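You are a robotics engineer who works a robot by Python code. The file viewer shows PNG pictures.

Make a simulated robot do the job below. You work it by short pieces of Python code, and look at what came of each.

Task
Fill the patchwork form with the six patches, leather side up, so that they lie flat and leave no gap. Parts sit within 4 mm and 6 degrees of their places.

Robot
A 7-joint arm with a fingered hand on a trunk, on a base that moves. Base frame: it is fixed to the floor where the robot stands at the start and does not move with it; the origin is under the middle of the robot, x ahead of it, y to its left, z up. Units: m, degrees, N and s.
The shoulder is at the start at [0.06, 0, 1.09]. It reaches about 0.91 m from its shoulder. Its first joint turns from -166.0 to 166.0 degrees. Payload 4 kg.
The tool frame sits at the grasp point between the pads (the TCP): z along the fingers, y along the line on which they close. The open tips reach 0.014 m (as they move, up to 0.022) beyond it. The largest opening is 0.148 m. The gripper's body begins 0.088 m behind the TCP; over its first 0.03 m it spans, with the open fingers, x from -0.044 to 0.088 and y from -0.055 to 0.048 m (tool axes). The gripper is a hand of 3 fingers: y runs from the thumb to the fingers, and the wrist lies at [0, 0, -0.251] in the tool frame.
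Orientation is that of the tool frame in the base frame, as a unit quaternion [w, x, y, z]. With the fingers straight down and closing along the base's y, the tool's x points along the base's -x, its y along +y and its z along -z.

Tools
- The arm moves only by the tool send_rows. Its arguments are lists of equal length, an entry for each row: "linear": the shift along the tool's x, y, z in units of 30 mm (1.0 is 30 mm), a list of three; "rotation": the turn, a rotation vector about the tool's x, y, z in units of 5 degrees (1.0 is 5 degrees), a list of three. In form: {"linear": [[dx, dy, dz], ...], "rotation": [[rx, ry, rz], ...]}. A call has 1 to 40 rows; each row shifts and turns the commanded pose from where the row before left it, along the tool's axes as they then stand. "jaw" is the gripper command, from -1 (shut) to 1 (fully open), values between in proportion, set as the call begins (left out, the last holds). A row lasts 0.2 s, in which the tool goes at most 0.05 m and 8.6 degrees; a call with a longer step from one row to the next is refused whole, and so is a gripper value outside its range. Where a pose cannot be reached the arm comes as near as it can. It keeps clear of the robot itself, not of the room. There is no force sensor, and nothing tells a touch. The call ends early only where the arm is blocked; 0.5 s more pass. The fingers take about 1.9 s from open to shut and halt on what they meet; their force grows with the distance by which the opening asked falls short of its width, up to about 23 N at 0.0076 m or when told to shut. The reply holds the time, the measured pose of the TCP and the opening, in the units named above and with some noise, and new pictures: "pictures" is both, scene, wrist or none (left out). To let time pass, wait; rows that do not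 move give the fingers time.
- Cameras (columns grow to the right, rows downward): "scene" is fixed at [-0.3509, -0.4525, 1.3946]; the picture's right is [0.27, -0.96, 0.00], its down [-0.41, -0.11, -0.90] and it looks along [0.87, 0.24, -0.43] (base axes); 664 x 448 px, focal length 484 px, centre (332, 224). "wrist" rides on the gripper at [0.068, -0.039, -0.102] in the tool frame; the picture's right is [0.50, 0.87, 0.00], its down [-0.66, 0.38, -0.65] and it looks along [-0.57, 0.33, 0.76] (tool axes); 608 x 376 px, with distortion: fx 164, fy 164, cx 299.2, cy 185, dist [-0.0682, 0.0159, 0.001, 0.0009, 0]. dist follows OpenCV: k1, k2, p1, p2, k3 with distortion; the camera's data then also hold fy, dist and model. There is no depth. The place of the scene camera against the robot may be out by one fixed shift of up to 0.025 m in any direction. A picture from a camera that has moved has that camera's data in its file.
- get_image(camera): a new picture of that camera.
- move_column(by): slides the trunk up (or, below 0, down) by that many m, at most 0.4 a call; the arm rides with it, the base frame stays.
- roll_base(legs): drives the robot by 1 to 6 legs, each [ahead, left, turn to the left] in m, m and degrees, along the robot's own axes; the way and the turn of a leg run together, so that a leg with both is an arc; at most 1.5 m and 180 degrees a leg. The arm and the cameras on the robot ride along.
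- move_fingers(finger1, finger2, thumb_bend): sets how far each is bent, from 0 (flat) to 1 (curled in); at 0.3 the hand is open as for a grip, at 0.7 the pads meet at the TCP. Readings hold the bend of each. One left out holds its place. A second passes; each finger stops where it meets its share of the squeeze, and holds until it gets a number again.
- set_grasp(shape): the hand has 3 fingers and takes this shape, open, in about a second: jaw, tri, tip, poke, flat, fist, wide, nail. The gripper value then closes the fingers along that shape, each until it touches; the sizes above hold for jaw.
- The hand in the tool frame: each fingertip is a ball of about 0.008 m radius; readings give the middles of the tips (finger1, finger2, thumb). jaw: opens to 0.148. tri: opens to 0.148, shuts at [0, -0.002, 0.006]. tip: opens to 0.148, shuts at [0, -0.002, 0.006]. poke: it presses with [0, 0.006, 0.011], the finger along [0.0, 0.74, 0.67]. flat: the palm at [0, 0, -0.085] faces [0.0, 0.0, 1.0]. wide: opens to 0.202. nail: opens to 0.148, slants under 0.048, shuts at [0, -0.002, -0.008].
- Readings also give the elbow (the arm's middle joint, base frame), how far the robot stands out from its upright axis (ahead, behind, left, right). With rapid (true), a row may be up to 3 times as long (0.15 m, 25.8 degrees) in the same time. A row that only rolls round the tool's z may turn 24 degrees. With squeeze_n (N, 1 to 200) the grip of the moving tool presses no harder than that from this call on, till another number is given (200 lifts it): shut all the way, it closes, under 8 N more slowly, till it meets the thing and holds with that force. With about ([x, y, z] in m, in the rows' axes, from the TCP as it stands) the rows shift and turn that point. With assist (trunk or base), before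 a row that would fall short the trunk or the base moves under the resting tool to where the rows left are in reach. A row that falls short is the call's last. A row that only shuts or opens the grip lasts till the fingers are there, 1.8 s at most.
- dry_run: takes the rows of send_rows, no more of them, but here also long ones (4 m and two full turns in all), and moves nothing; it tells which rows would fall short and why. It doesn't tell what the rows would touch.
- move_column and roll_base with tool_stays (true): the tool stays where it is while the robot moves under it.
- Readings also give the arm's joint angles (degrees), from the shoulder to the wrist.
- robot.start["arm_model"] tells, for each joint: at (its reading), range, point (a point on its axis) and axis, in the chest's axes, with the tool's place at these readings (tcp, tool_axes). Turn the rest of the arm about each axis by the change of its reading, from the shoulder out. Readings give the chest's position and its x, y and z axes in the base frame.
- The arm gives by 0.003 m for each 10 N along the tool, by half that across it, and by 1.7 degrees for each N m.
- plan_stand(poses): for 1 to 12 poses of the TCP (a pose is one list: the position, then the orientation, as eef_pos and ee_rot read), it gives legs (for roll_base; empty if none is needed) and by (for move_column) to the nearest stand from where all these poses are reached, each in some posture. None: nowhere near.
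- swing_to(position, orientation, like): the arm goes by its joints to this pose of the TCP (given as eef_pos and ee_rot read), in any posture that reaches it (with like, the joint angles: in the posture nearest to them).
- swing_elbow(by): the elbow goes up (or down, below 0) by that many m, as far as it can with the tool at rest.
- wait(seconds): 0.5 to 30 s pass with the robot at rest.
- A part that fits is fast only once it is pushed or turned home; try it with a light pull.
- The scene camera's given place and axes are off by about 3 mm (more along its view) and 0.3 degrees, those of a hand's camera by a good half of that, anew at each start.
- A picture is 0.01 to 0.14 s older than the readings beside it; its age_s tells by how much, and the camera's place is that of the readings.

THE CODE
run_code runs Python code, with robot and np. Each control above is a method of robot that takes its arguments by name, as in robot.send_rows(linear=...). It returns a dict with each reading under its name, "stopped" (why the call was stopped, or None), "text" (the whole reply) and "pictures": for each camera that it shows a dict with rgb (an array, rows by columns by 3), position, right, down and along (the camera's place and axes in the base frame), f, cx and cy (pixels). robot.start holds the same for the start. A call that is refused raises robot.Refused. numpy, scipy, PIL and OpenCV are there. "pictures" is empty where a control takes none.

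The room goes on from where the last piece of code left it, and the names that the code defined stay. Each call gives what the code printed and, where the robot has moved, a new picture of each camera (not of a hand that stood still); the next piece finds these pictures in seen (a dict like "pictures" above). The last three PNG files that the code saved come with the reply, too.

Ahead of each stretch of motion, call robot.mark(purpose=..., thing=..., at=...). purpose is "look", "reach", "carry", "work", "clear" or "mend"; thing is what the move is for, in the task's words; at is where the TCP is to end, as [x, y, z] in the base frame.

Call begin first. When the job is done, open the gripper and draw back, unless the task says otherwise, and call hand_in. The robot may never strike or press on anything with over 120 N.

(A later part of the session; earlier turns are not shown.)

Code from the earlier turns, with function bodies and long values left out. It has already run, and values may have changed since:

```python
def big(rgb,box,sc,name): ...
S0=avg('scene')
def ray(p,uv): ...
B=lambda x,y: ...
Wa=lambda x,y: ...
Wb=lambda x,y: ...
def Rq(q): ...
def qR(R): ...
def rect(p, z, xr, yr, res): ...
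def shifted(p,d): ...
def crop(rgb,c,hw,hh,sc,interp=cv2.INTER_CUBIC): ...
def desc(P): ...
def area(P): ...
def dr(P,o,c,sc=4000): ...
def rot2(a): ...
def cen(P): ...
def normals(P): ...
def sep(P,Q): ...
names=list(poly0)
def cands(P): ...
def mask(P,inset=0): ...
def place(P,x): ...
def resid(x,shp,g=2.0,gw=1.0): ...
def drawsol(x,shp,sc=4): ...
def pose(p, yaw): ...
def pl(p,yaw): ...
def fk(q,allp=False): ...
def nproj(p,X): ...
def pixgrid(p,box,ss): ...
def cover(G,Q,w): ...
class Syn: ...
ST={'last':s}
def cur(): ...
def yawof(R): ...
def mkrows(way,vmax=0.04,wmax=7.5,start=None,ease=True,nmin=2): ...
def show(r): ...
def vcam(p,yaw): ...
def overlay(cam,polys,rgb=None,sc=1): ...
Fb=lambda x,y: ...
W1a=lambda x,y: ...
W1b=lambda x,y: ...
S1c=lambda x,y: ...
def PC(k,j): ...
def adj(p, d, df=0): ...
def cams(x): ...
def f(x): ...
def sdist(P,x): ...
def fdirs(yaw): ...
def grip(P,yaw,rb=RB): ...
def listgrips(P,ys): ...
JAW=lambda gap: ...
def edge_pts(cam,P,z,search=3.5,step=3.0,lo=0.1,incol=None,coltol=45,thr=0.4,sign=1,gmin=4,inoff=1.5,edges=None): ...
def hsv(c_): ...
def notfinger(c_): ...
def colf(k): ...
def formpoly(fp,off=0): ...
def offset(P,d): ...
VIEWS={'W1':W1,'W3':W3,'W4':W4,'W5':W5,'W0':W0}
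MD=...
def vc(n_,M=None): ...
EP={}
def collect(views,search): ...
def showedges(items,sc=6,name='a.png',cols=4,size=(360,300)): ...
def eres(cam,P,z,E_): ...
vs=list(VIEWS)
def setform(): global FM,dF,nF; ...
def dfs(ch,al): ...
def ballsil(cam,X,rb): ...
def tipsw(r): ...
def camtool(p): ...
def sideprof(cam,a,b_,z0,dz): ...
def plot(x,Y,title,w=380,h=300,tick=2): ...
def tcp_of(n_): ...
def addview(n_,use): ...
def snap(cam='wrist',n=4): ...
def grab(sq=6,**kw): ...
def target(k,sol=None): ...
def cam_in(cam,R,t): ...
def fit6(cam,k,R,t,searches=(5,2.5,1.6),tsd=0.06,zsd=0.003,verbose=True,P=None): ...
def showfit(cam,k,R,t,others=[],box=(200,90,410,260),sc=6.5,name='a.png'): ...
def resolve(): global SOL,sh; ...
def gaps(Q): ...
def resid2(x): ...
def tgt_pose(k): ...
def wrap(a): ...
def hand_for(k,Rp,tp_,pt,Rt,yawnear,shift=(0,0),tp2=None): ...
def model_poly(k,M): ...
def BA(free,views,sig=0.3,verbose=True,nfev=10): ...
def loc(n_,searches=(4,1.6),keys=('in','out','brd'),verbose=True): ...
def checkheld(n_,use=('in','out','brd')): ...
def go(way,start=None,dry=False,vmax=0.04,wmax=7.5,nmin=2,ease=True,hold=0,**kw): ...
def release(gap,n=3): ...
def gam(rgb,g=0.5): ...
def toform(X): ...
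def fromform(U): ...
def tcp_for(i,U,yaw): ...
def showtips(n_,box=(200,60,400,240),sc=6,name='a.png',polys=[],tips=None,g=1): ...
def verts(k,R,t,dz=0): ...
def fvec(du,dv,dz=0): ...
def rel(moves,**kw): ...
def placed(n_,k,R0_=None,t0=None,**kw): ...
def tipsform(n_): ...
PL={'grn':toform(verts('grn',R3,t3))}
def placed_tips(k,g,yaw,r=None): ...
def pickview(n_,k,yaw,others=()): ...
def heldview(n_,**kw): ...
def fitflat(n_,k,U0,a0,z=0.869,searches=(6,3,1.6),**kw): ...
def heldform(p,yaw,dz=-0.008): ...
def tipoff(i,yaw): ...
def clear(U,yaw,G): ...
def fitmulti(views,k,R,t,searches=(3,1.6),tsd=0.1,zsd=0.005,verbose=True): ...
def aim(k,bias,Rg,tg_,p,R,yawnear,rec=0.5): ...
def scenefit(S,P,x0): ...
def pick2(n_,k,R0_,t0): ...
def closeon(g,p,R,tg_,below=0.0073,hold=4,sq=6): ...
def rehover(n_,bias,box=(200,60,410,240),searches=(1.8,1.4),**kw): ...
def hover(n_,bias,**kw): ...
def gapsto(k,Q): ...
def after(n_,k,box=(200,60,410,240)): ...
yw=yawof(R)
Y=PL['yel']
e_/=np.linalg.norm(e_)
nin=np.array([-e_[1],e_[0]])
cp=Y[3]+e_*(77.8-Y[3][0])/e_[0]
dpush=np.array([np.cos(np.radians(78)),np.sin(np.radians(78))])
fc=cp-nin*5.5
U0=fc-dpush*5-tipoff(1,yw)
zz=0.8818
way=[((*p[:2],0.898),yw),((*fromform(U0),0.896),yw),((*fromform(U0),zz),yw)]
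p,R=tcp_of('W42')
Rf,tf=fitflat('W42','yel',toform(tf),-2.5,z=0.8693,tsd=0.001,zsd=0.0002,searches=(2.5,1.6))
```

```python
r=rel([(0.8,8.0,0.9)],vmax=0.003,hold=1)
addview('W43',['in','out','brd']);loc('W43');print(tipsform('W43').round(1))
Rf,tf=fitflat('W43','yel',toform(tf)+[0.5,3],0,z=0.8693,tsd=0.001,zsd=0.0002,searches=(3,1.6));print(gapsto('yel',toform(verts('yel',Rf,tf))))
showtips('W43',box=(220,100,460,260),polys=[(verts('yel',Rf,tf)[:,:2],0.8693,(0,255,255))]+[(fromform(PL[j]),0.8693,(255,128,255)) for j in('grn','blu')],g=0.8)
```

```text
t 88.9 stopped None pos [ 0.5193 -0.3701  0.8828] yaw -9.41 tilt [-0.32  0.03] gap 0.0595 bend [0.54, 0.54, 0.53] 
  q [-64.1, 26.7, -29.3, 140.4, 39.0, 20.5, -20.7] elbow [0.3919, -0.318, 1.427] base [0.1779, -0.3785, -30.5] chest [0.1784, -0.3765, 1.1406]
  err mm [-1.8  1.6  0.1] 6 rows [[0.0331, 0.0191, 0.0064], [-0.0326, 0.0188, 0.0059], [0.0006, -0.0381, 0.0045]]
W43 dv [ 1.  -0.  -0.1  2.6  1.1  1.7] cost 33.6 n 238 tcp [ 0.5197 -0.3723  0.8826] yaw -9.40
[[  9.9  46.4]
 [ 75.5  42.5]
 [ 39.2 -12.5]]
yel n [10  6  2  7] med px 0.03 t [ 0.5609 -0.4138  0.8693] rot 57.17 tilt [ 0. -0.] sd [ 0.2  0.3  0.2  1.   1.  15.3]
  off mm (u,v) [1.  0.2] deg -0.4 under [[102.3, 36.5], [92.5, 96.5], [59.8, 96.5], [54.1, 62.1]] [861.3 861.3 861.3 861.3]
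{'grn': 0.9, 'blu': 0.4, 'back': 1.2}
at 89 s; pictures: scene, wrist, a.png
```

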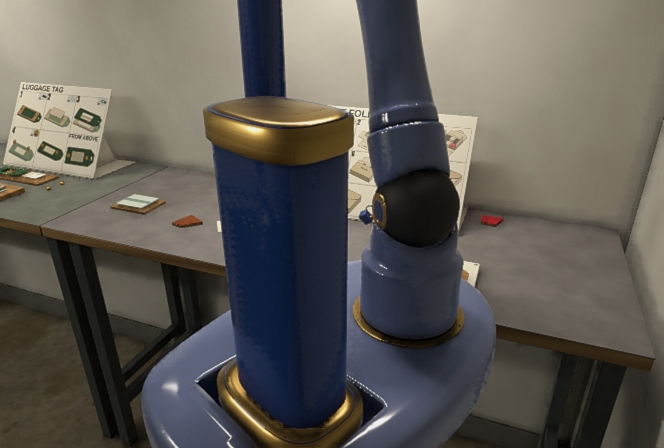

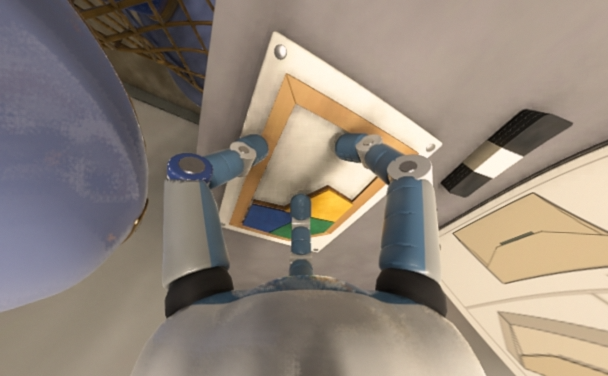

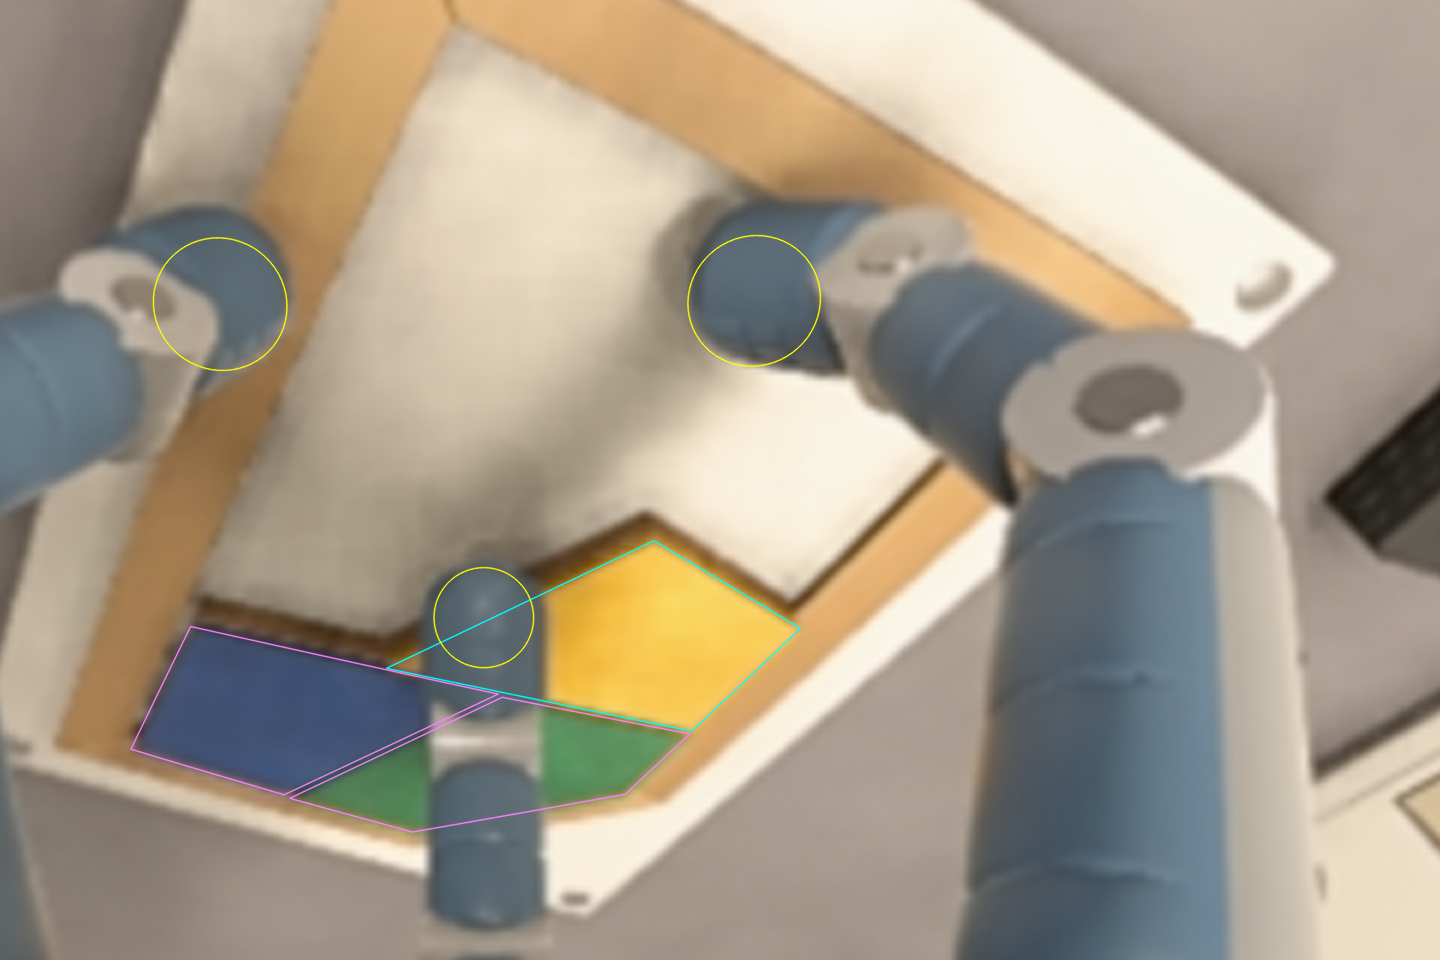

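```python
PL['yel']=toform(verts('yel',Rf,tf))
p,R=tcp_of('W43');cam=vc('W43')
def onfinger(cam,p,R,uv,ang,w):
    d=R.T@ray(cam,[uv])[0];o=R.T@(cam['position']-p);a=np.radians(ang);rad=np.array([np.cos(a),np.sin(a),0]);lat=np.array([-np.sin(a),np.cos(a),0]);lat*=np.sign(lat@o)
    X=o+d*(w-o@lat)/(d@lat);return round(X@rad*1000,1),round(X[2]*1000,1)
for w in(0.009,0.012):
    print('knuckle hub',onfinger(cam,p,R,(220+1128/6,100+400/6),30,w),'outer',onfinger(cam,p,R,(220+1265/6,100+400/6),30,w),'distal hub',onfinger(cam,p,R,(220+890/6,100+255/6),30,w))
big(gam(VIEWS['W5']['rgb'],0.7),(340,60,608,300),4,'a.png');big(gam(VIEWS['W4']['rgb'],0.7),(220,190,400,300),7,'b.png');big(gam(S0['rgb'],0.7),(440,140,664,280),6,'c.png')
for y in range(75,100,3):
    g=grip(MD['poly']['red'],y,0.0074);print(y,'r %.1f'%(g['r']*1000),g['ang'],g['edge'],g['marg'],g['c'].round(4),placed_tips('red',g,y).round(0).tolist())
print(tgt_pose('red'))
```

```text
knuckle hub (np.float64(60.3), np.float64(-42.4)) outer (np.float64(67.3), np.float64(-47.3)) distal hub (np.float64(52.3), np.float64(-10.6))
knuckle hub (np.float64(59.2), np.float64(-45.4)) outer (np.float64(65.8), np.float64(-50.1)) distal hub (np.float64(51.6), np.float64(-15.2))
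75 r 32.7 [ 30. -21. -12.] [0, 2, 1] [ 1.2  9.8 23.2] [ 0.8546 -0.5452] [[50.0, 2.0], [-6.0, 10.0], [29.0, 54.0]]
78 r 32.6 [ 27. -24. -15.] [0, 2, 1] [ 3.4  8.9 24.7] [ 0.8552 -0.5459] [[50.0, 4.0], [-6.0, 9.0], [26.0, 55.0]]
81 r 32.7 [ 24. -27. -18.] [0, 2, 1] [ 5.5  8.1 22.1] [ 0.8558 -0.5467] [[50.0, 6.0], [-6.0, 8.0], [24.0, 56.0]]
84 r 32.9 [ 21. -30. -21.] [0, 2, 1] [ 7.6  7.2 19.6] [ 0.8564 -0.5475] [[51.0, 8.0], [-6.0, 7.0], [22.0, 57.0]]
87 r 33.1 [ 18. -33. -24.] [0, 2, 1] [ 9.8  6.3 17. ] [ 0.857  -0.5483] [[51.0, 10.0], [-6.0, 6.0], [19.0, 58.0]]
90 r 33.5 [ 15. -36. -27.] [0, 2, 1] [12.   5.5 14.3] [ 0.8576 -0.5492] [[51.0, 12.0], [-6.0, 5.0], [17.0, 59.0]]
93 r 33.9 [ 12. -39. -30.] [0, 2, 1] [14.2  4.5 11.6] [ 0.8582 -0.55  ] [[52.0, 14.0], [-6.0, 4.0], [14.0, 60.0]]
96 r 34.5 [  9. -42. -33.] [0, 2, 1] [16.6  3.6  8.8] [ 0.8589 -0.5509] [[52.0, 17.0], [-6.0, 4.0], [12.0, 61.0]]
99 r 35.1 [  6. -45. -36.] [0, 2, 1] [19.   2.7  5.9] [ 0.8596 -0.5518] [[52.0, 19.0], [-6.0, 3.0], [9.0, 62.0]]
(array([ 0.52149872, -0.35218771]), np.float64(-269.47936188095014))
at 89 s; pictures: a.png, b.png, c.png
```

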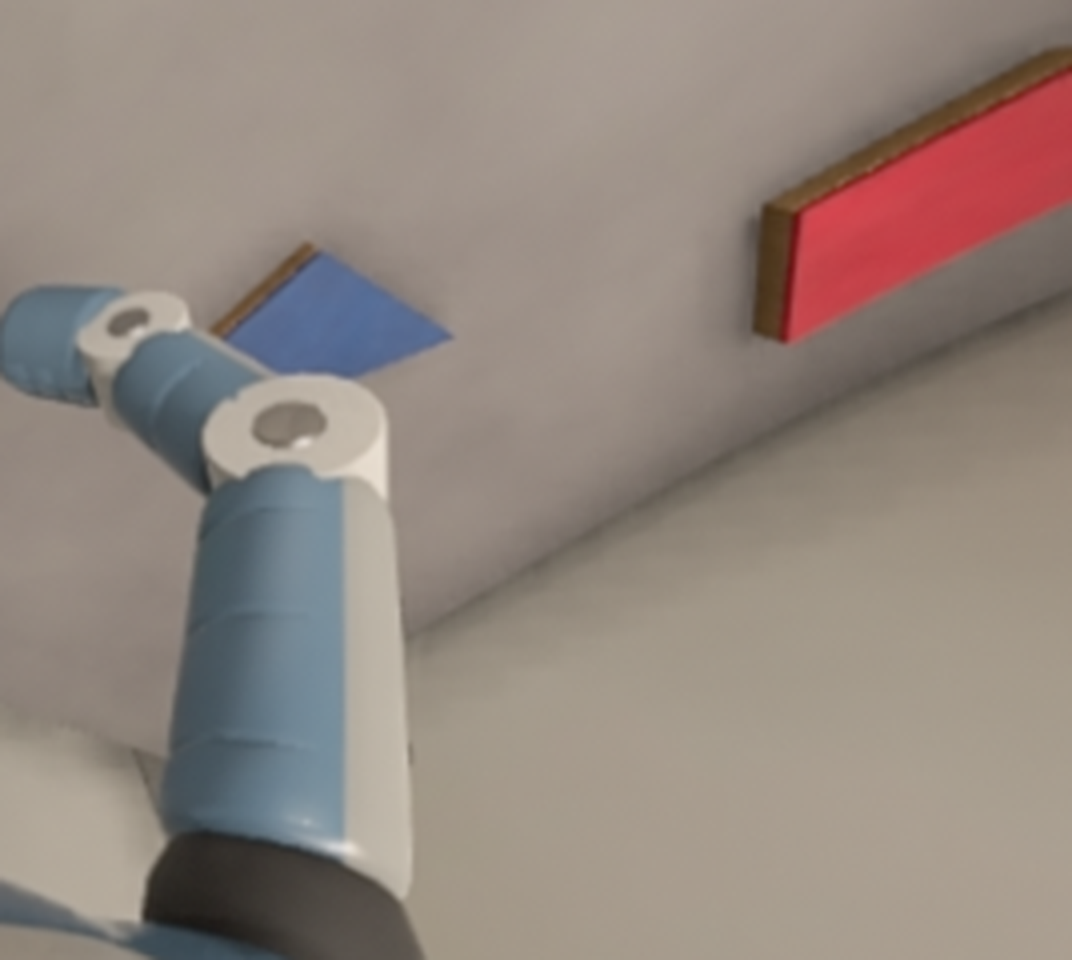

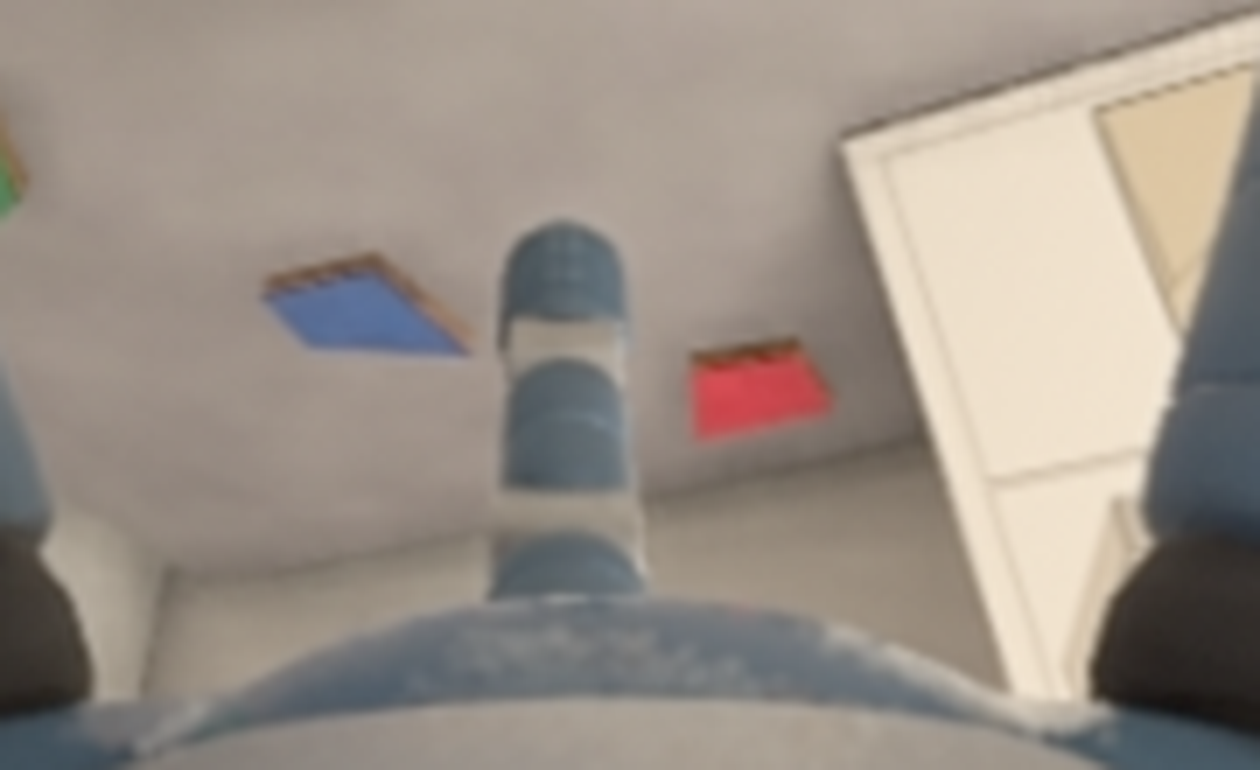

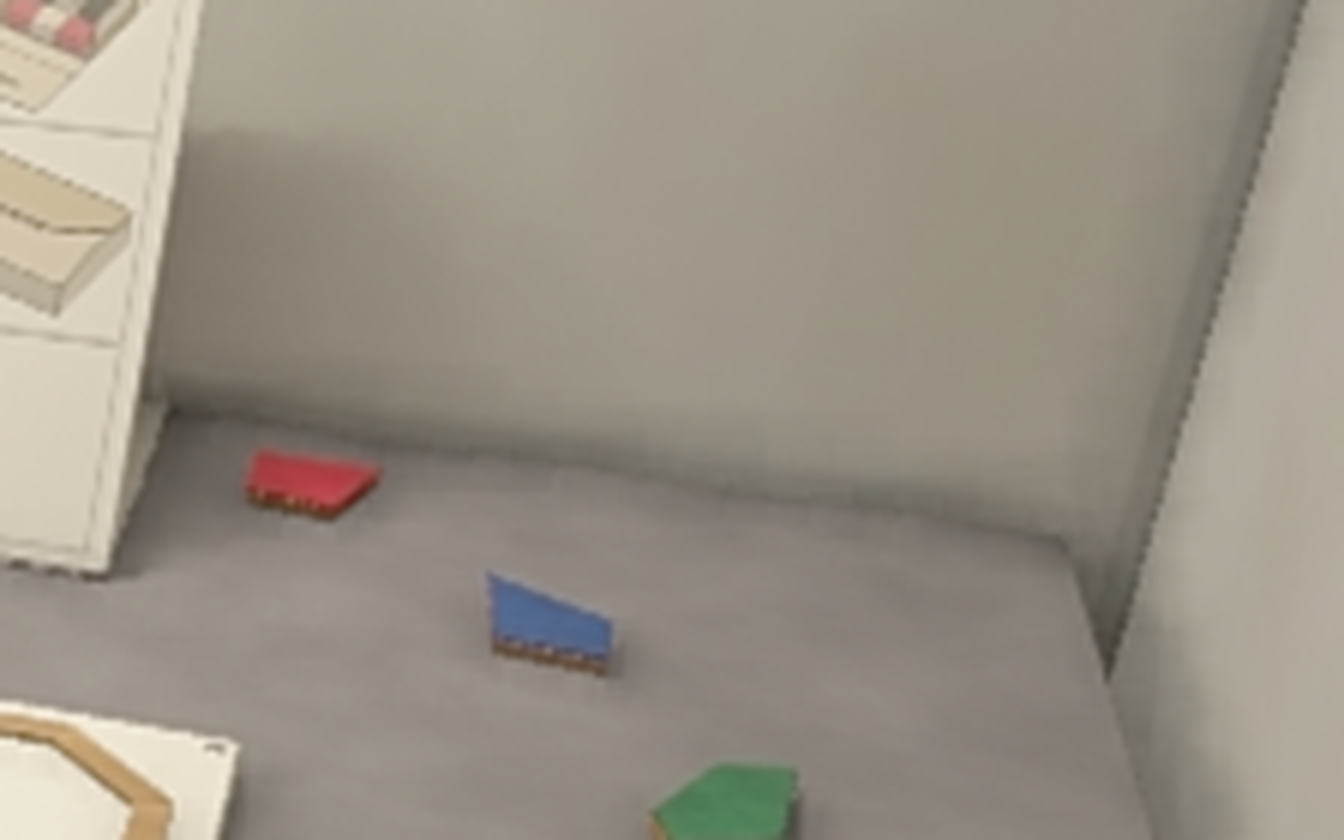

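```python
import inspect
for k in ['red','blk','brn']:
    print(k, MD['poly'][k].round(4).tolist(), cen(MD['poly'][k]).round(4), tgt_pose(k), toform(target(k)).round(1).tolist())
print({k:np.round(v,1).tolist() for k,v in PL.items()})
print(names, vs)
from PIL import Image
im=robot.get_image(camera='scene')
print(im.keys())
pp=im['pictures']['scene']
Image.fromarray(pp['rgb']).resize((1328,896),Image.LANCZOS).save('sc.png')
```

```text
red [[0.8389, -0.5228], [0.8289, -0.5595], [0.8737, -0.5826], [0.8798, -0.5262]] [ 0.8566 -0.5488] (array([ 0.52149872, -0.35218771]), np.float64(-269.47936188095014)) [[42.3, 1.4], [48.0, 39.0], [0.8, 56.7], [1.3, -0.0]]
blk [[0.6437, -0.1855], [0.6806, -0.2012], [0.7137, -0.1641], [0.6663, -0.134]] [ 0.6764 -0.1697] (array([ 0.56885978, -0.36409311]), np.float64(-163.09032145157406)) [[1.1, 97.4], [1.2, 57.2], [48.2, 41.4], [57.3, 96.8]]
brn [[0.6165, 0.2186], [0.6506, 0.1774], [0.6819, 0.226], [0.6252, 0.252]] [0.6461 0.2177] (array([ 0.51447968, -0.40364223]), np.float64(-252.2490848082637)) [[101.1, 35.0], [53.2, 58.8], [44.4, 1.7], [106.7, 1.0]]
{'grn': [[93.4, 96.7], [100.0, 59.0], [150.1, 35.1], [150.0, 63.4], [116.5, 96.7]], 'blu': [[107.8, 1.6], [148.7, 1.0], [149.4, 33.6], [99.5, 57.9]], 'yel': [[102.3, 36.5], [92.5, 96.5], [59.8, 96.5], [54.1, 62.1]]}
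['yel', 'grn', 'blu', 'red', 'blk', 'brn'] ['W1', 'W3', 'W4', 'W5', 'W0', 'W6', 'W8', 'W9', 'W15', 'W17', 'W18', 'W33']
dict_keys(['stopped', 'text', 'taken', 'pictures'])
at 89 s; pictures: sc.png
```

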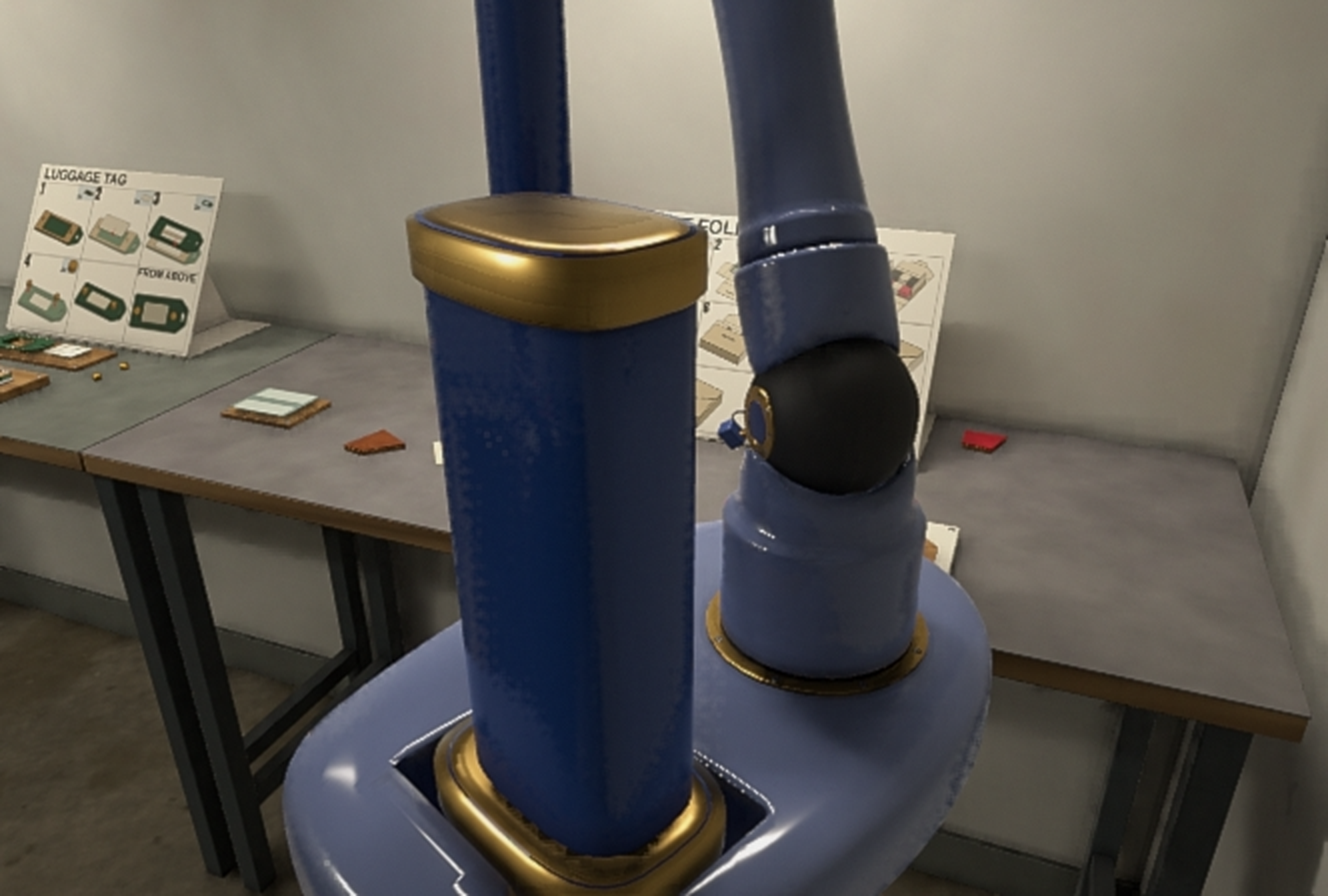

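```python
for y in range(20,125,4):
    g=grip(MD['poly']['red'],y,0.0074);print(y,g['ang'],g['marg'],g['edge'],'r %.1f off %.1f'%(g['r']*1000,g['off']),g['c'].round(4))
p0,R0=ST['cmd'];print(p0,ST['yaw'])
a=p0+fvec(-1,-4,0)
way=[(a,-9.4),(a+fvec(0,-3,30),-9.4),((0.68,-0.535,0.925),40),((0.825,-0.562,0.903),62)]
go(way,start=ST['cmd'],dry=True)
go(way+[((0.857,-0.549,0.8652),82)],start=ST['cmd'],dry=True)
go(way+[((0.857,-0.549,0.8652),43)],start=ST['cmd'],dry=True)
print(tcp_of('W43')[0],ST['last']['eef_pos'],MD['dv']['W43']*1000)
```

```text
20 [ 5. 34. 13.] [19.1  9.5 -5.5] [3, 2, 0] r 34.9 off 3.0 [ 0.8554 -0.5516]
24 [ 1. 30. 22.] [18.9 12.5 -6.5] [3, 2, 0] r 34.1 off 2.7 [ 0.8548 -0.5509]
28 [-3. 26. 30.] [16.1 15.7 -7.1] [3, 2, 0] r 33.4 off 2.5 [ 0.8545 -0.5501]
32 [-7. 22. 31.] [13.6 18.9  1.1] [3, 2, 1] r 32.7 off 2.4 [ 0.8542 -0.5493]
36 [-11.  18.  27.] [11.1 22.   2.8] [3, 2, 1] r 32.2 off 2.6 [ 0.854  -0.5484]
40 [-15.  14.  23.] [ 8.7 25.   4.4] [3, 2, 1] r 31.9 off 3.0 [ 0.8538 -0.5476]
44 [-19.  10.  19.] [ 6.4 28.   6. ] [3, 2, 1] r 31.7 off 3.6 [ 0.8536 -0.5468]
48 [-23.   6.  15.] [ 4.  25.7  7.5] [3, 2, 1] r 31.7 off 4.3 [ 0.8534 -0.5459]
52 [-27.   2.  11.] [ 1.7 22.7  9.1] [3, 2, 1] r 31.9 off 5.0 [ 0.8532 -0.5451]
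56 [-26.  -2.   7.] [-7.1 19.7 10.7] [0, 2, 1] r 32.2 off 5.8 [ 0.853  -0.5443]
60 [-13.  -6.   3.] [-6.2 16.9 12.7] [0, 2, 1] r 32.4 off 6.2 [ 0.8529 -0.5438]
64 [ -1. -10.  -1.] [-4.9 14.5 15. ] [0, 2, 1] r 32.6 off 6.2 [ 0.8531 -0.5437]
68 [ 12. -14.  -5.] [-3.1 12.3 17.7] [0, 2, 1] r 32.7 off 5.9 [ 0.8534 -0.5438]
72 [ 26. -18.  -9.] [-0.8 10.6 20.7] [0, 2, 1] r 32.8 off 5.1 [ 0.854  -0.5444]
76 [ 29. -22. -13.] [ 1.9  9.5 24.1] [0, 2, 1] r 32.6 off 3.9 [ 0.8548 -0.5454]
80 [ 25. -26. -17.] [ 4.8  8.3 23. ] [0, 2, 1] r 32.7 off 2.6 [ 0.8556 -0.5465]
84 [ 21. -30. -21.] [ 7.6  7.2 19.6] [0, 2, 1] r 32.9 off 1.3 [ 0.8564 -0.5475]
88 [ 17. -34. -25.] [10.5  6.  16.1] [0, 2, 1] r 33.2 off 0.7 [ 0.8572 -0.5486]
92 [ 13. -38. -29.] [13.5  4.9 12.5] [0, 2, 1] r 33.8 off 1.7 [ 0.858  -0.5497]
96 [  9. -42. -33.] [16.6  3.6  8.8] [0, 2, 1] r 34.5 off 3.1 [ 0.8589 -0.5509]
100 [  5. -46. -37.] [18.2  2.3  4.9] [0, 2, 1] r 35.4 off 4.6 [ 0.8598 -0.5521]
104 [  1. -50. -41.] [14.8  1.   0.8] [0, 2, 1] r 36.6 off 6.2 [ 0.8608 -0.5533]
108 [ -3. -45. -19.] [11.8 -1.1 -3.3] [0, 2, 1] r 37.9 off 7.4 [ 0.8619 -0.554 ]
112 [ -7. -25.   5.] [ 9.9 -4.  -6. ] [0, 2, 1] r 38.7 off 7.5 [ 0.8626 -0.5533]
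116 [-11.  -2.  26.] [ 8.2 -6.4 -7.3] [0, 2, 1] r 38.7 off 6.9 [ 0.8625 -0.5524]
120 [-15.  24.  40.] [ 5.7 -7.4 -7.3] [0, 2, 1] r 38.3 off 5.9 [ 0.8615 -0.552 ]
124 [-19.  21.  48.] [ 2.6  3.9 -7. ] [0, 3, 1] r 37.7 off 4.9 [ 0.86   -0.5524]
[ 0.52114538 -0.37171392  0.8827    ] -9.395407884957823
13 every row is in reach
fingertips at the last pose, as now bent (base frame): [[0.804, -0.53, 0.896], [0.863, -0.561, 0.896], [0.807, -0.595, 0.897]]
16 every row is in reach
fingertips at the last pose, as now bent (base frame): [[0.826, -0.525, 0.858], [0.892, -0.534, 0.858], [0.851, -0.586, 0.859]]
15 every row is in reach
fingertips at the last pose, as now bent (base frame): [[0.848, -0.512, 0.858], [0.893, -0.56, 0.858], [0.829, -0.575, 0.859]]
[ 0.51967014 -0.3722727   0.88257295] [0.5193, -0.3701, 0.8828] [ 1.01012798 -0.02875031 -0.1292484   2.57161561  1.07144545  1.67679642]
at 89 s; pictures: scene, wrist
```

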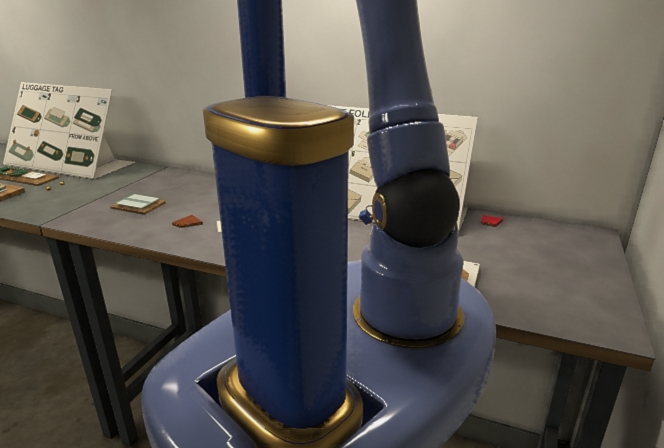

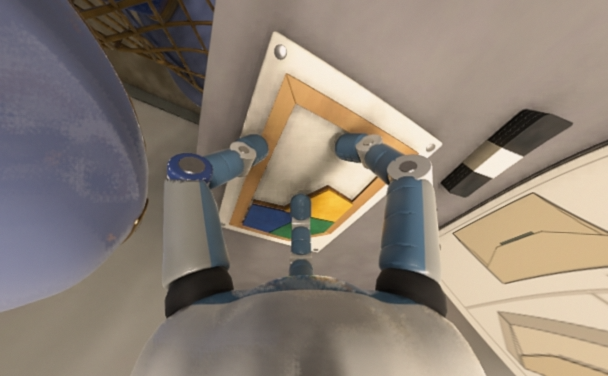

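```python
def chain(segs,start,dry=False,hold=0,**kw):
    """segs: list of (way,dict(mkrows options)); one call"""
    lin=[];ro=[];st=start;y_keep=ST['yaw']
    for way,o in segs:
        l_,r_=mkrows(way,start=st,**o);lin+=l_;ro+=r_;st=pose(*way[-1]);ST['yaw']=way[-1][1]
    lin+=[[0,0,0]]*hold;ro+=[[0,0,0]]*hold
    if dry:
        ST['yaw']=y_keep;print(len(lin),robot.dry_run(linear=lin,rotation=ro)['text']);return
    kw.setdefault('pictures','wrist')
    r=robot.send_rows(linear=lin,rotation=ro,**kw);ST['last']=r;ST['cmd']=st;show(r)
    print('  err mm',((np.array(r['eef_pos'])-st[0])*1000).round(1),len(lin),'rows',r['fingertips']);return r
p0,R0=ST['cmd'];a=p0+fvec(-1,-4,0)
robot.mark(purpose='clear',thing='yellow patch',at=(a+fvec(0,-3,22)).tolist())
chain([([(a,-9.4)],dict(vmax=0.005,nmin=1,ease=False)),([(a+fvec(0,-3,22),-9.4)],dict(vmax=0.012,nmin=1,ease=False))],ST['cmd'],hold=1)
addview('W44',['in','out','brd']);loc('W44')
for k in ['yel','blu','grn']:
    Rf,tf=fitflat('W44',k,toform(cen(fromform(PL[k]))),0,z=0.8693,tsd=0.001,zsd=0.0002,searches=(2.5,1.6))
showtips('W44',box=(200,60,410,260),polys=[(fromform(PL[j]),0.8693,(255,128,255)) for j in PL])
```

```text
t 89.9 stopped None pos [ 0.5134 -0.3704  0.9042] yaw -9.33 tilt [-0.24  0.1 ] gap 0.0595 bend [0.54, 0.54, 0.53] 
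  q [-69.4, 22.4, -34.7, 141.8, 33.7, 23.2, -15.6] elbow [0.3655, -0.3243, 1.4396] base [0.1779, -0.3785, -30.5] chest [0.1784, -0.3764, 1.1406]
  err mm [-0.9 -0.4 -0.5] 4 rows [[0.0331, 0.0191, 0.0064], [-0.0326, 0.0188, 0.0059], [0.0006, -0.0381, 0.0045]]
W44 dv [-0.4  0.5  1.1  2.1  0.7  0.2] cost 43.3 n 258 tcp [ 0.5127 -0.3714  0.9032] yaw -9.42
yel n [6 5 0 9] med px 0.03 t [ 0.5609 -0.4138  0.8693] rot 56.73 tilt [ 0. -0.] sd [ 0.2  0.3  0.2  1.   1.  16.5]
  off mm (u,v) [1.  0.2] deg -0.9 under [[102.0, 36.3], [92.8, 96.4], [60.0, 96.7], [54.1, 62.3]] [861.3 861.3 861.3 861.3]
blu n [ 8  9  8 13] med px 0.13 t [ 0.5095 -0.455   0.8692] rot 4.46 tilt [ 0. -0.] sd [ 0.2  0.3  0.2  1.   1.  13.9]
  off mm (u,v) [0.2 0.1] deg -0.3 under [[108.8, 1.3], [149.7, 0.9], [150.2, 33.5], [100.1, 57.5]] [861.2 861.2 861.2 861.2]
grn n [7 6 5 7 4] med px 0.15 t [ 0.5541 -0.4562  0.8693] rot -106.10 tilt [-0.  0.] sd [0.3 0.3 0.2 1.  1.  8.9]
  off mm (u,v) [-0.2  0.4] deg 1.3 under [[92.3, 96.5], [99.9, 59.0], [150.6, 36.5], [149.7, 64.8], [115.4, 97.1]] [861.3 861.3 861.3 861.3 861.3]
at 90 s; pictures: scene, wrist, a.png
```

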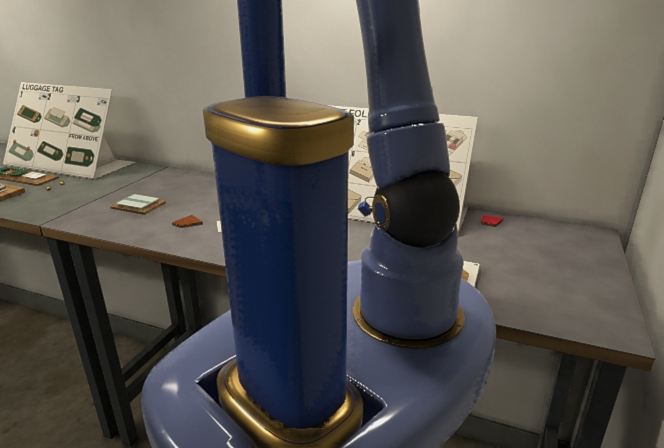

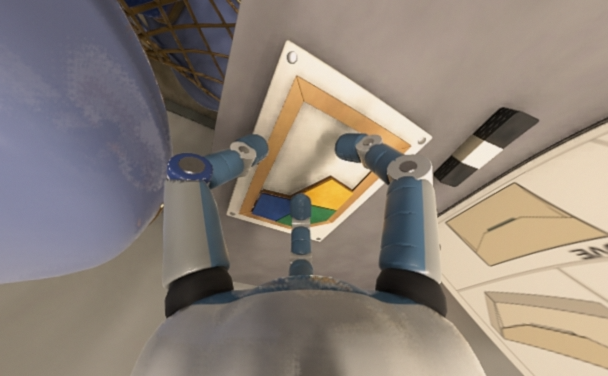

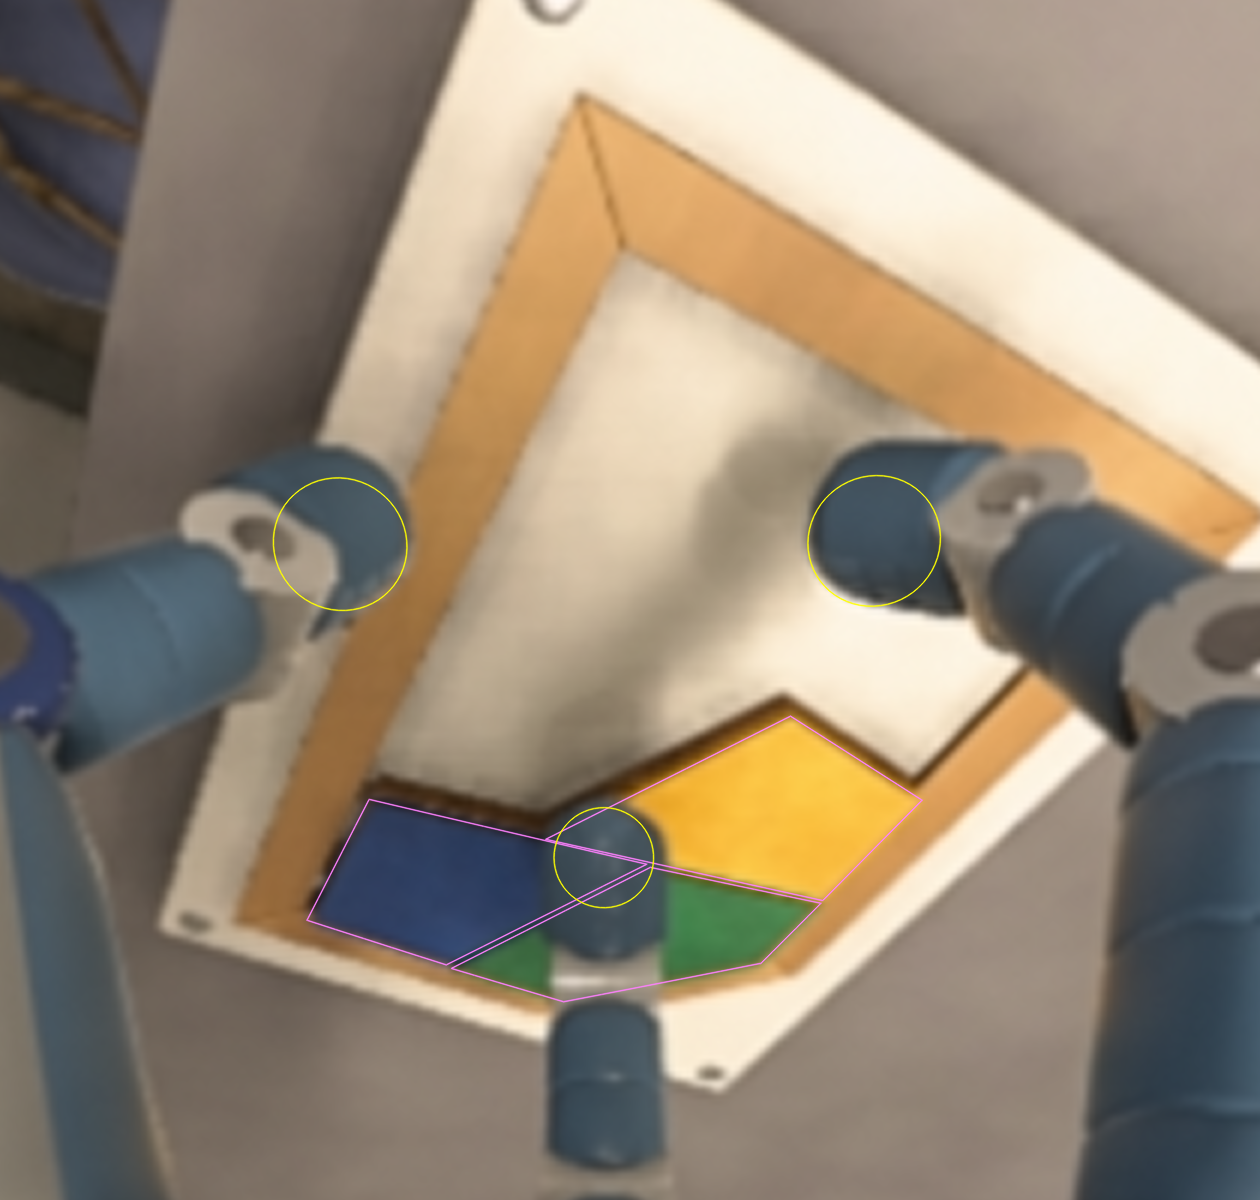

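```python
robot.mark(purpose='reach',thing='red patch',at=[0.854,-0.547,0.8652])
p,R=tcp_of('W44')
r=go([((0.66,-0.525,0.925),35),((0.828,-0.560,0.902),58)],start=(p,R),vmax=0.04,hold=2,pictures='both')
addview('W45',['red']);print(tcp_of('W45'))
showtips('W45',box=(170,40,430,260),sc=5,polys=[(MD['poly']['red'],MD['zt'],(0,255,255))],g=0.7)
pp=snap('scene');Image.fromarray(pp['rgb'].clip(0,255).astype(np.uint8)[40:280,380:620]).resize((960,960),Image.LANCZOS).save('sc.png')
```

```text
t 93.0 stopped None pos [ 0.8286 -0.5582  0.9041] yaw 58.20 tilt [ 0.05 -0.25] gap 0.0595 bend [0.54, 0.54, 0.53] 
  q [-24.3, 62.4, -18.1, 55.9, 17.6, 63.9, -80.7] elbow [0.5426, -0.4512, 1.2639] base [0.1779, -0.3785, -30.5] chest [0.1784, -0.3767, 1.1404]
  err mm [0.6 1.8 2.1] 15 rows [[0.0331, 0.0191, 0.0064], [-0.0326, 0.0188, 0.0059], [0.0006, -0.0381, 0.0045]]
(array([ 0.82853574, -0.55891655,  0.90374382]), array([[-0.85025952,  0.52636108,  0.00166439],
       [ 0.52634825,  0.85025453, -0.00497532],
       [-0.00403397, -0.00335426, -0.99998624]]))
at 93 s; pictures: scene, wrist, a.png, sc.png
```

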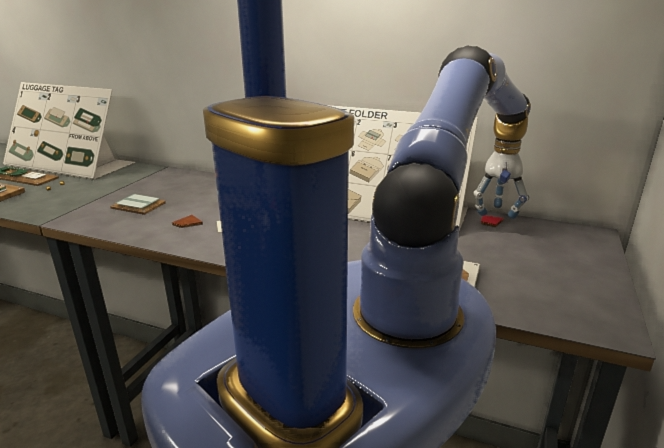

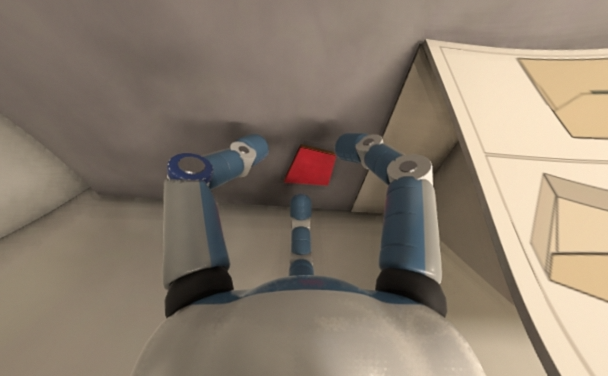

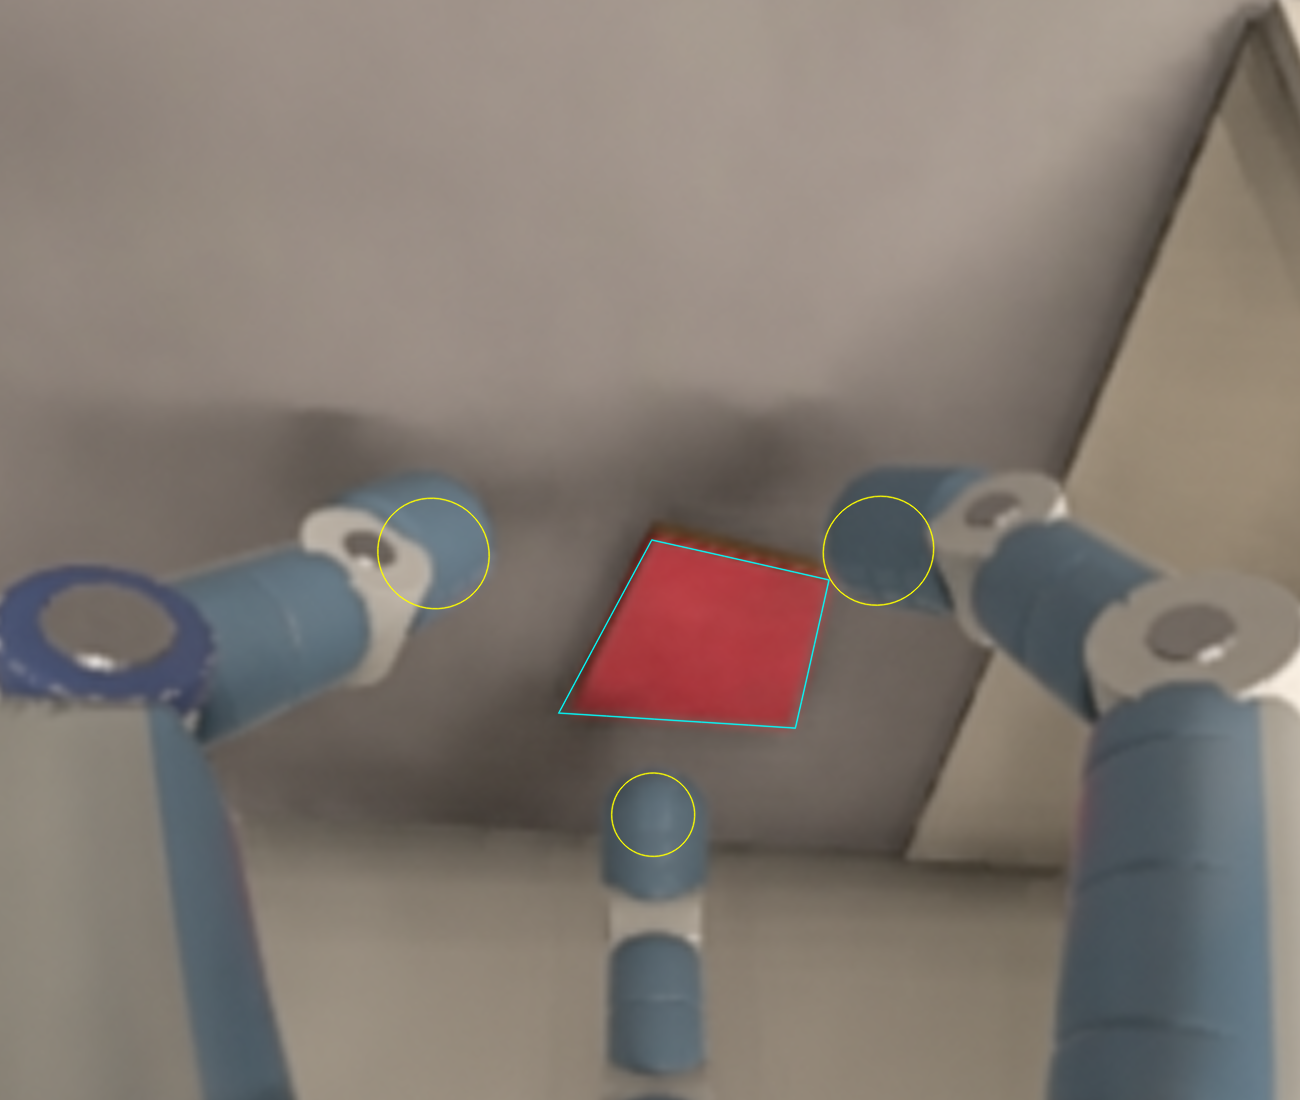

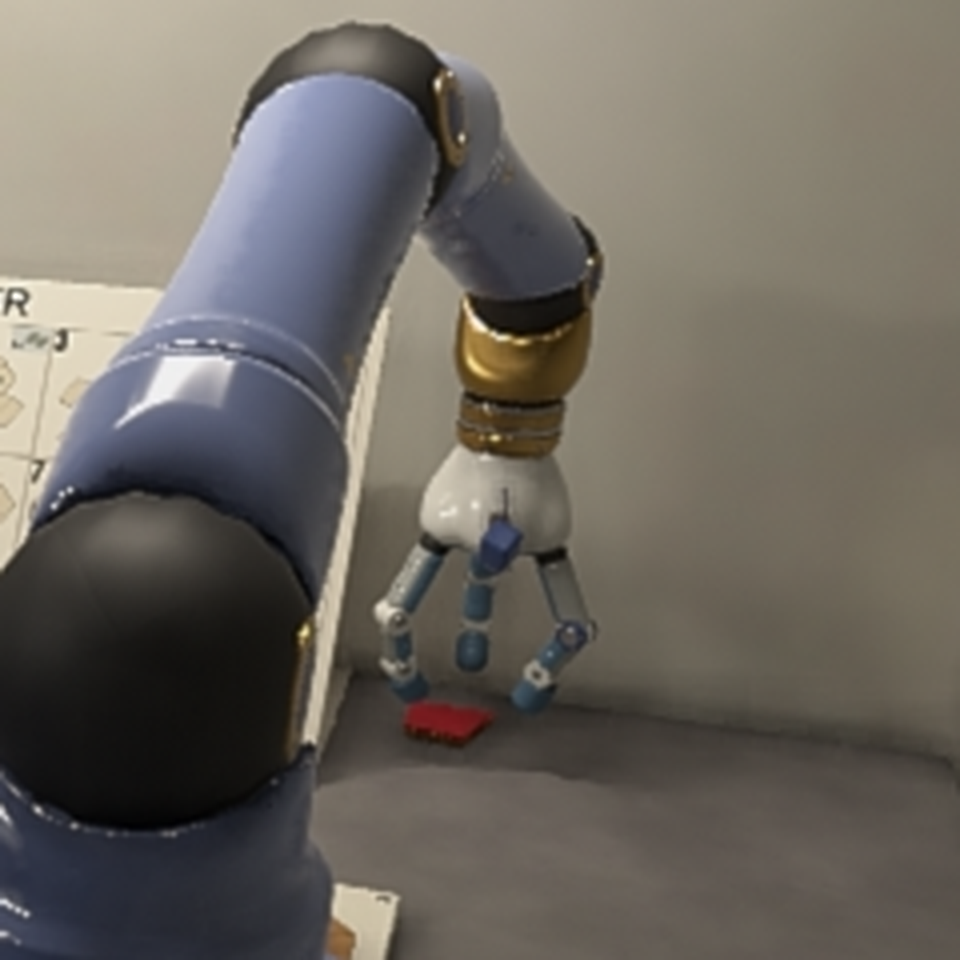

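```python
vs.append('W45')
for se in (4.5,1.8): collect(['W45'],se);BA(names,vs,sig=0.6 if se>3 else 0.3,verbose=False,nfev=8)
resolve()
print(desc(MD['poly']['red']),MD['poly']['red'].round(4).tolist(),(MD['dv']['W45']*1000).round(1),MD['zt'],np.bincount(EP['W45','red'][:,0].astype(int)))
print(toform(target('red')).round(1).tolist(),tgt_pose('red'))
for y in list(range(32,56,2))+list(range(72,92,3)):
    g=grip(MD['poly']['red'],y,0.0074);print(y,g['ang'],g['marg'],g['edge'],'r %.1f off %.1f'%(g['r']*1000,g['off']),g['c'].round(4))
cam=vc('W45')
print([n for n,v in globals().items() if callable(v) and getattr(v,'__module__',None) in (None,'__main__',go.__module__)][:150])
showtips('W45',box=(260,120,370,220),sc=10,polys=[(MD['poly']['red'],MD['zt'],(0,255,255))],g=0.7)
im=gam(cam['rgb'],0.7);Image.fromarray(np.clip(im,0,255).astype(np.uint8)[20:260,300:520]).resize((1100,1200),Image.BICUBIC).save('b.png')
```

```text
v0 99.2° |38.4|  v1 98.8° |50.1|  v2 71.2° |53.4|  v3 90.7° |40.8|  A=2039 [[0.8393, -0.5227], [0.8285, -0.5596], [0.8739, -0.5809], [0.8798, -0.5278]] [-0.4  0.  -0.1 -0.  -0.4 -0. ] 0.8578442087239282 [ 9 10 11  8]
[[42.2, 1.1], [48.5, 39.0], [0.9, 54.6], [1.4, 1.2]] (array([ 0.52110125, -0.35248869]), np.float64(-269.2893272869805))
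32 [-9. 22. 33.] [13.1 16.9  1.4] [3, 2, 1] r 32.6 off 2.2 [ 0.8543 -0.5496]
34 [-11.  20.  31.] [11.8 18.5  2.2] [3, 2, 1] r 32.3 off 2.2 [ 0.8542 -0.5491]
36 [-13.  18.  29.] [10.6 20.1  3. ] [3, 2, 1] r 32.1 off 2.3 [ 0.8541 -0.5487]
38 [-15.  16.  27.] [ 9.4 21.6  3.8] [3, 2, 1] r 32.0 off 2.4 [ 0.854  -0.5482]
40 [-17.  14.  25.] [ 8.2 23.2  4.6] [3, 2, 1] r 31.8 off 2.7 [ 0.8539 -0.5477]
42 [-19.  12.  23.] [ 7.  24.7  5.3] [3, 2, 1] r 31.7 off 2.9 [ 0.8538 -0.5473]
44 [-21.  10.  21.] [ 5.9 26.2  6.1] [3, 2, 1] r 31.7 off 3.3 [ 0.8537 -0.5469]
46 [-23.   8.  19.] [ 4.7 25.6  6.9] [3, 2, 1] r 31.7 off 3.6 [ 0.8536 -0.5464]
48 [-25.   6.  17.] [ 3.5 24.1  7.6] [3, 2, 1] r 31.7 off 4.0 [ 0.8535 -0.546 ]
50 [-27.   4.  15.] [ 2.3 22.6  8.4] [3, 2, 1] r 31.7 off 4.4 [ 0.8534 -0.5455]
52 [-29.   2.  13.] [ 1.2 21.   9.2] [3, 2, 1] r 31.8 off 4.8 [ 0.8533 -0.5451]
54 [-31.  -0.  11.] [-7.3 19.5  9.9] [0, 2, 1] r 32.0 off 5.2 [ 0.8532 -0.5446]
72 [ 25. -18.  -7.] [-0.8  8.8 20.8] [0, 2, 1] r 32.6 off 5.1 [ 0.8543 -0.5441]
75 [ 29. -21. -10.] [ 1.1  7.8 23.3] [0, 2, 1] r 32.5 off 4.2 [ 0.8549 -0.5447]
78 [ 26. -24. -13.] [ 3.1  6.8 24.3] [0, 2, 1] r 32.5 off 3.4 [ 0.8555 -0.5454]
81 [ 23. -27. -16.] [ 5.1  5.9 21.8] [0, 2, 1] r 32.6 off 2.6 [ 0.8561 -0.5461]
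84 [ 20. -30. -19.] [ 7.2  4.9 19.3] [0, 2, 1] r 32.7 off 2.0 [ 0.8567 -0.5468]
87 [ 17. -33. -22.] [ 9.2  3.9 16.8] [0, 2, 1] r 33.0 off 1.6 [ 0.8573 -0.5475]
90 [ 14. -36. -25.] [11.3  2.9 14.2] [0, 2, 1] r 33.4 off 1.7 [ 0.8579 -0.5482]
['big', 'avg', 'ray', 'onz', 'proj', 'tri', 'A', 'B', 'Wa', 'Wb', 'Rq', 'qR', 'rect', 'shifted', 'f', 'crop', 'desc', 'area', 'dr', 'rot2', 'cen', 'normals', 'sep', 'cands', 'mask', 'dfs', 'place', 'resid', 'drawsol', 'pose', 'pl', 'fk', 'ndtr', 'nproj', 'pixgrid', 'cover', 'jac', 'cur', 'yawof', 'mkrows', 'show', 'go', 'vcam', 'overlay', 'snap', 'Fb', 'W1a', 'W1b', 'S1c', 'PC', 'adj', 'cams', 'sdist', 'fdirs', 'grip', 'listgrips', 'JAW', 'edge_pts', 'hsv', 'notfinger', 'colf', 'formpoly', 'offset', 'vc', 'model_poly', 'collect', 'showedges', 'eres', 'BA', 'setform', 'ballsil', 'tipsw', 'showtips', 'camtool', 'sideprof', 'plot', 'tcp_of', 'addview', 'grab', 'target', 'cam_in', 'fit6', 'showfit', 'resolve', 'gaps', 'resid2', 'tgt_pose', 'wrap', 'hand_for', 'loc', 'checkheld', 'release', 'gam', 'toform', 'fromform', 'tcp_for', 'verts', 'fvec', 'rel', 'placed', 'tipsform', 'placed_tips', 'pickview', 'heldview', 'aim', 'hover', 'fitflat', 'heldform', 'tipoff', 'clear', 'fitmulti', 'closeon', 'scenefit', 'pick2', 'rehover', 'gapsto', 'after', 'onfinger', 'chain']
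at 93 s; pictures: a.png, b.png
```

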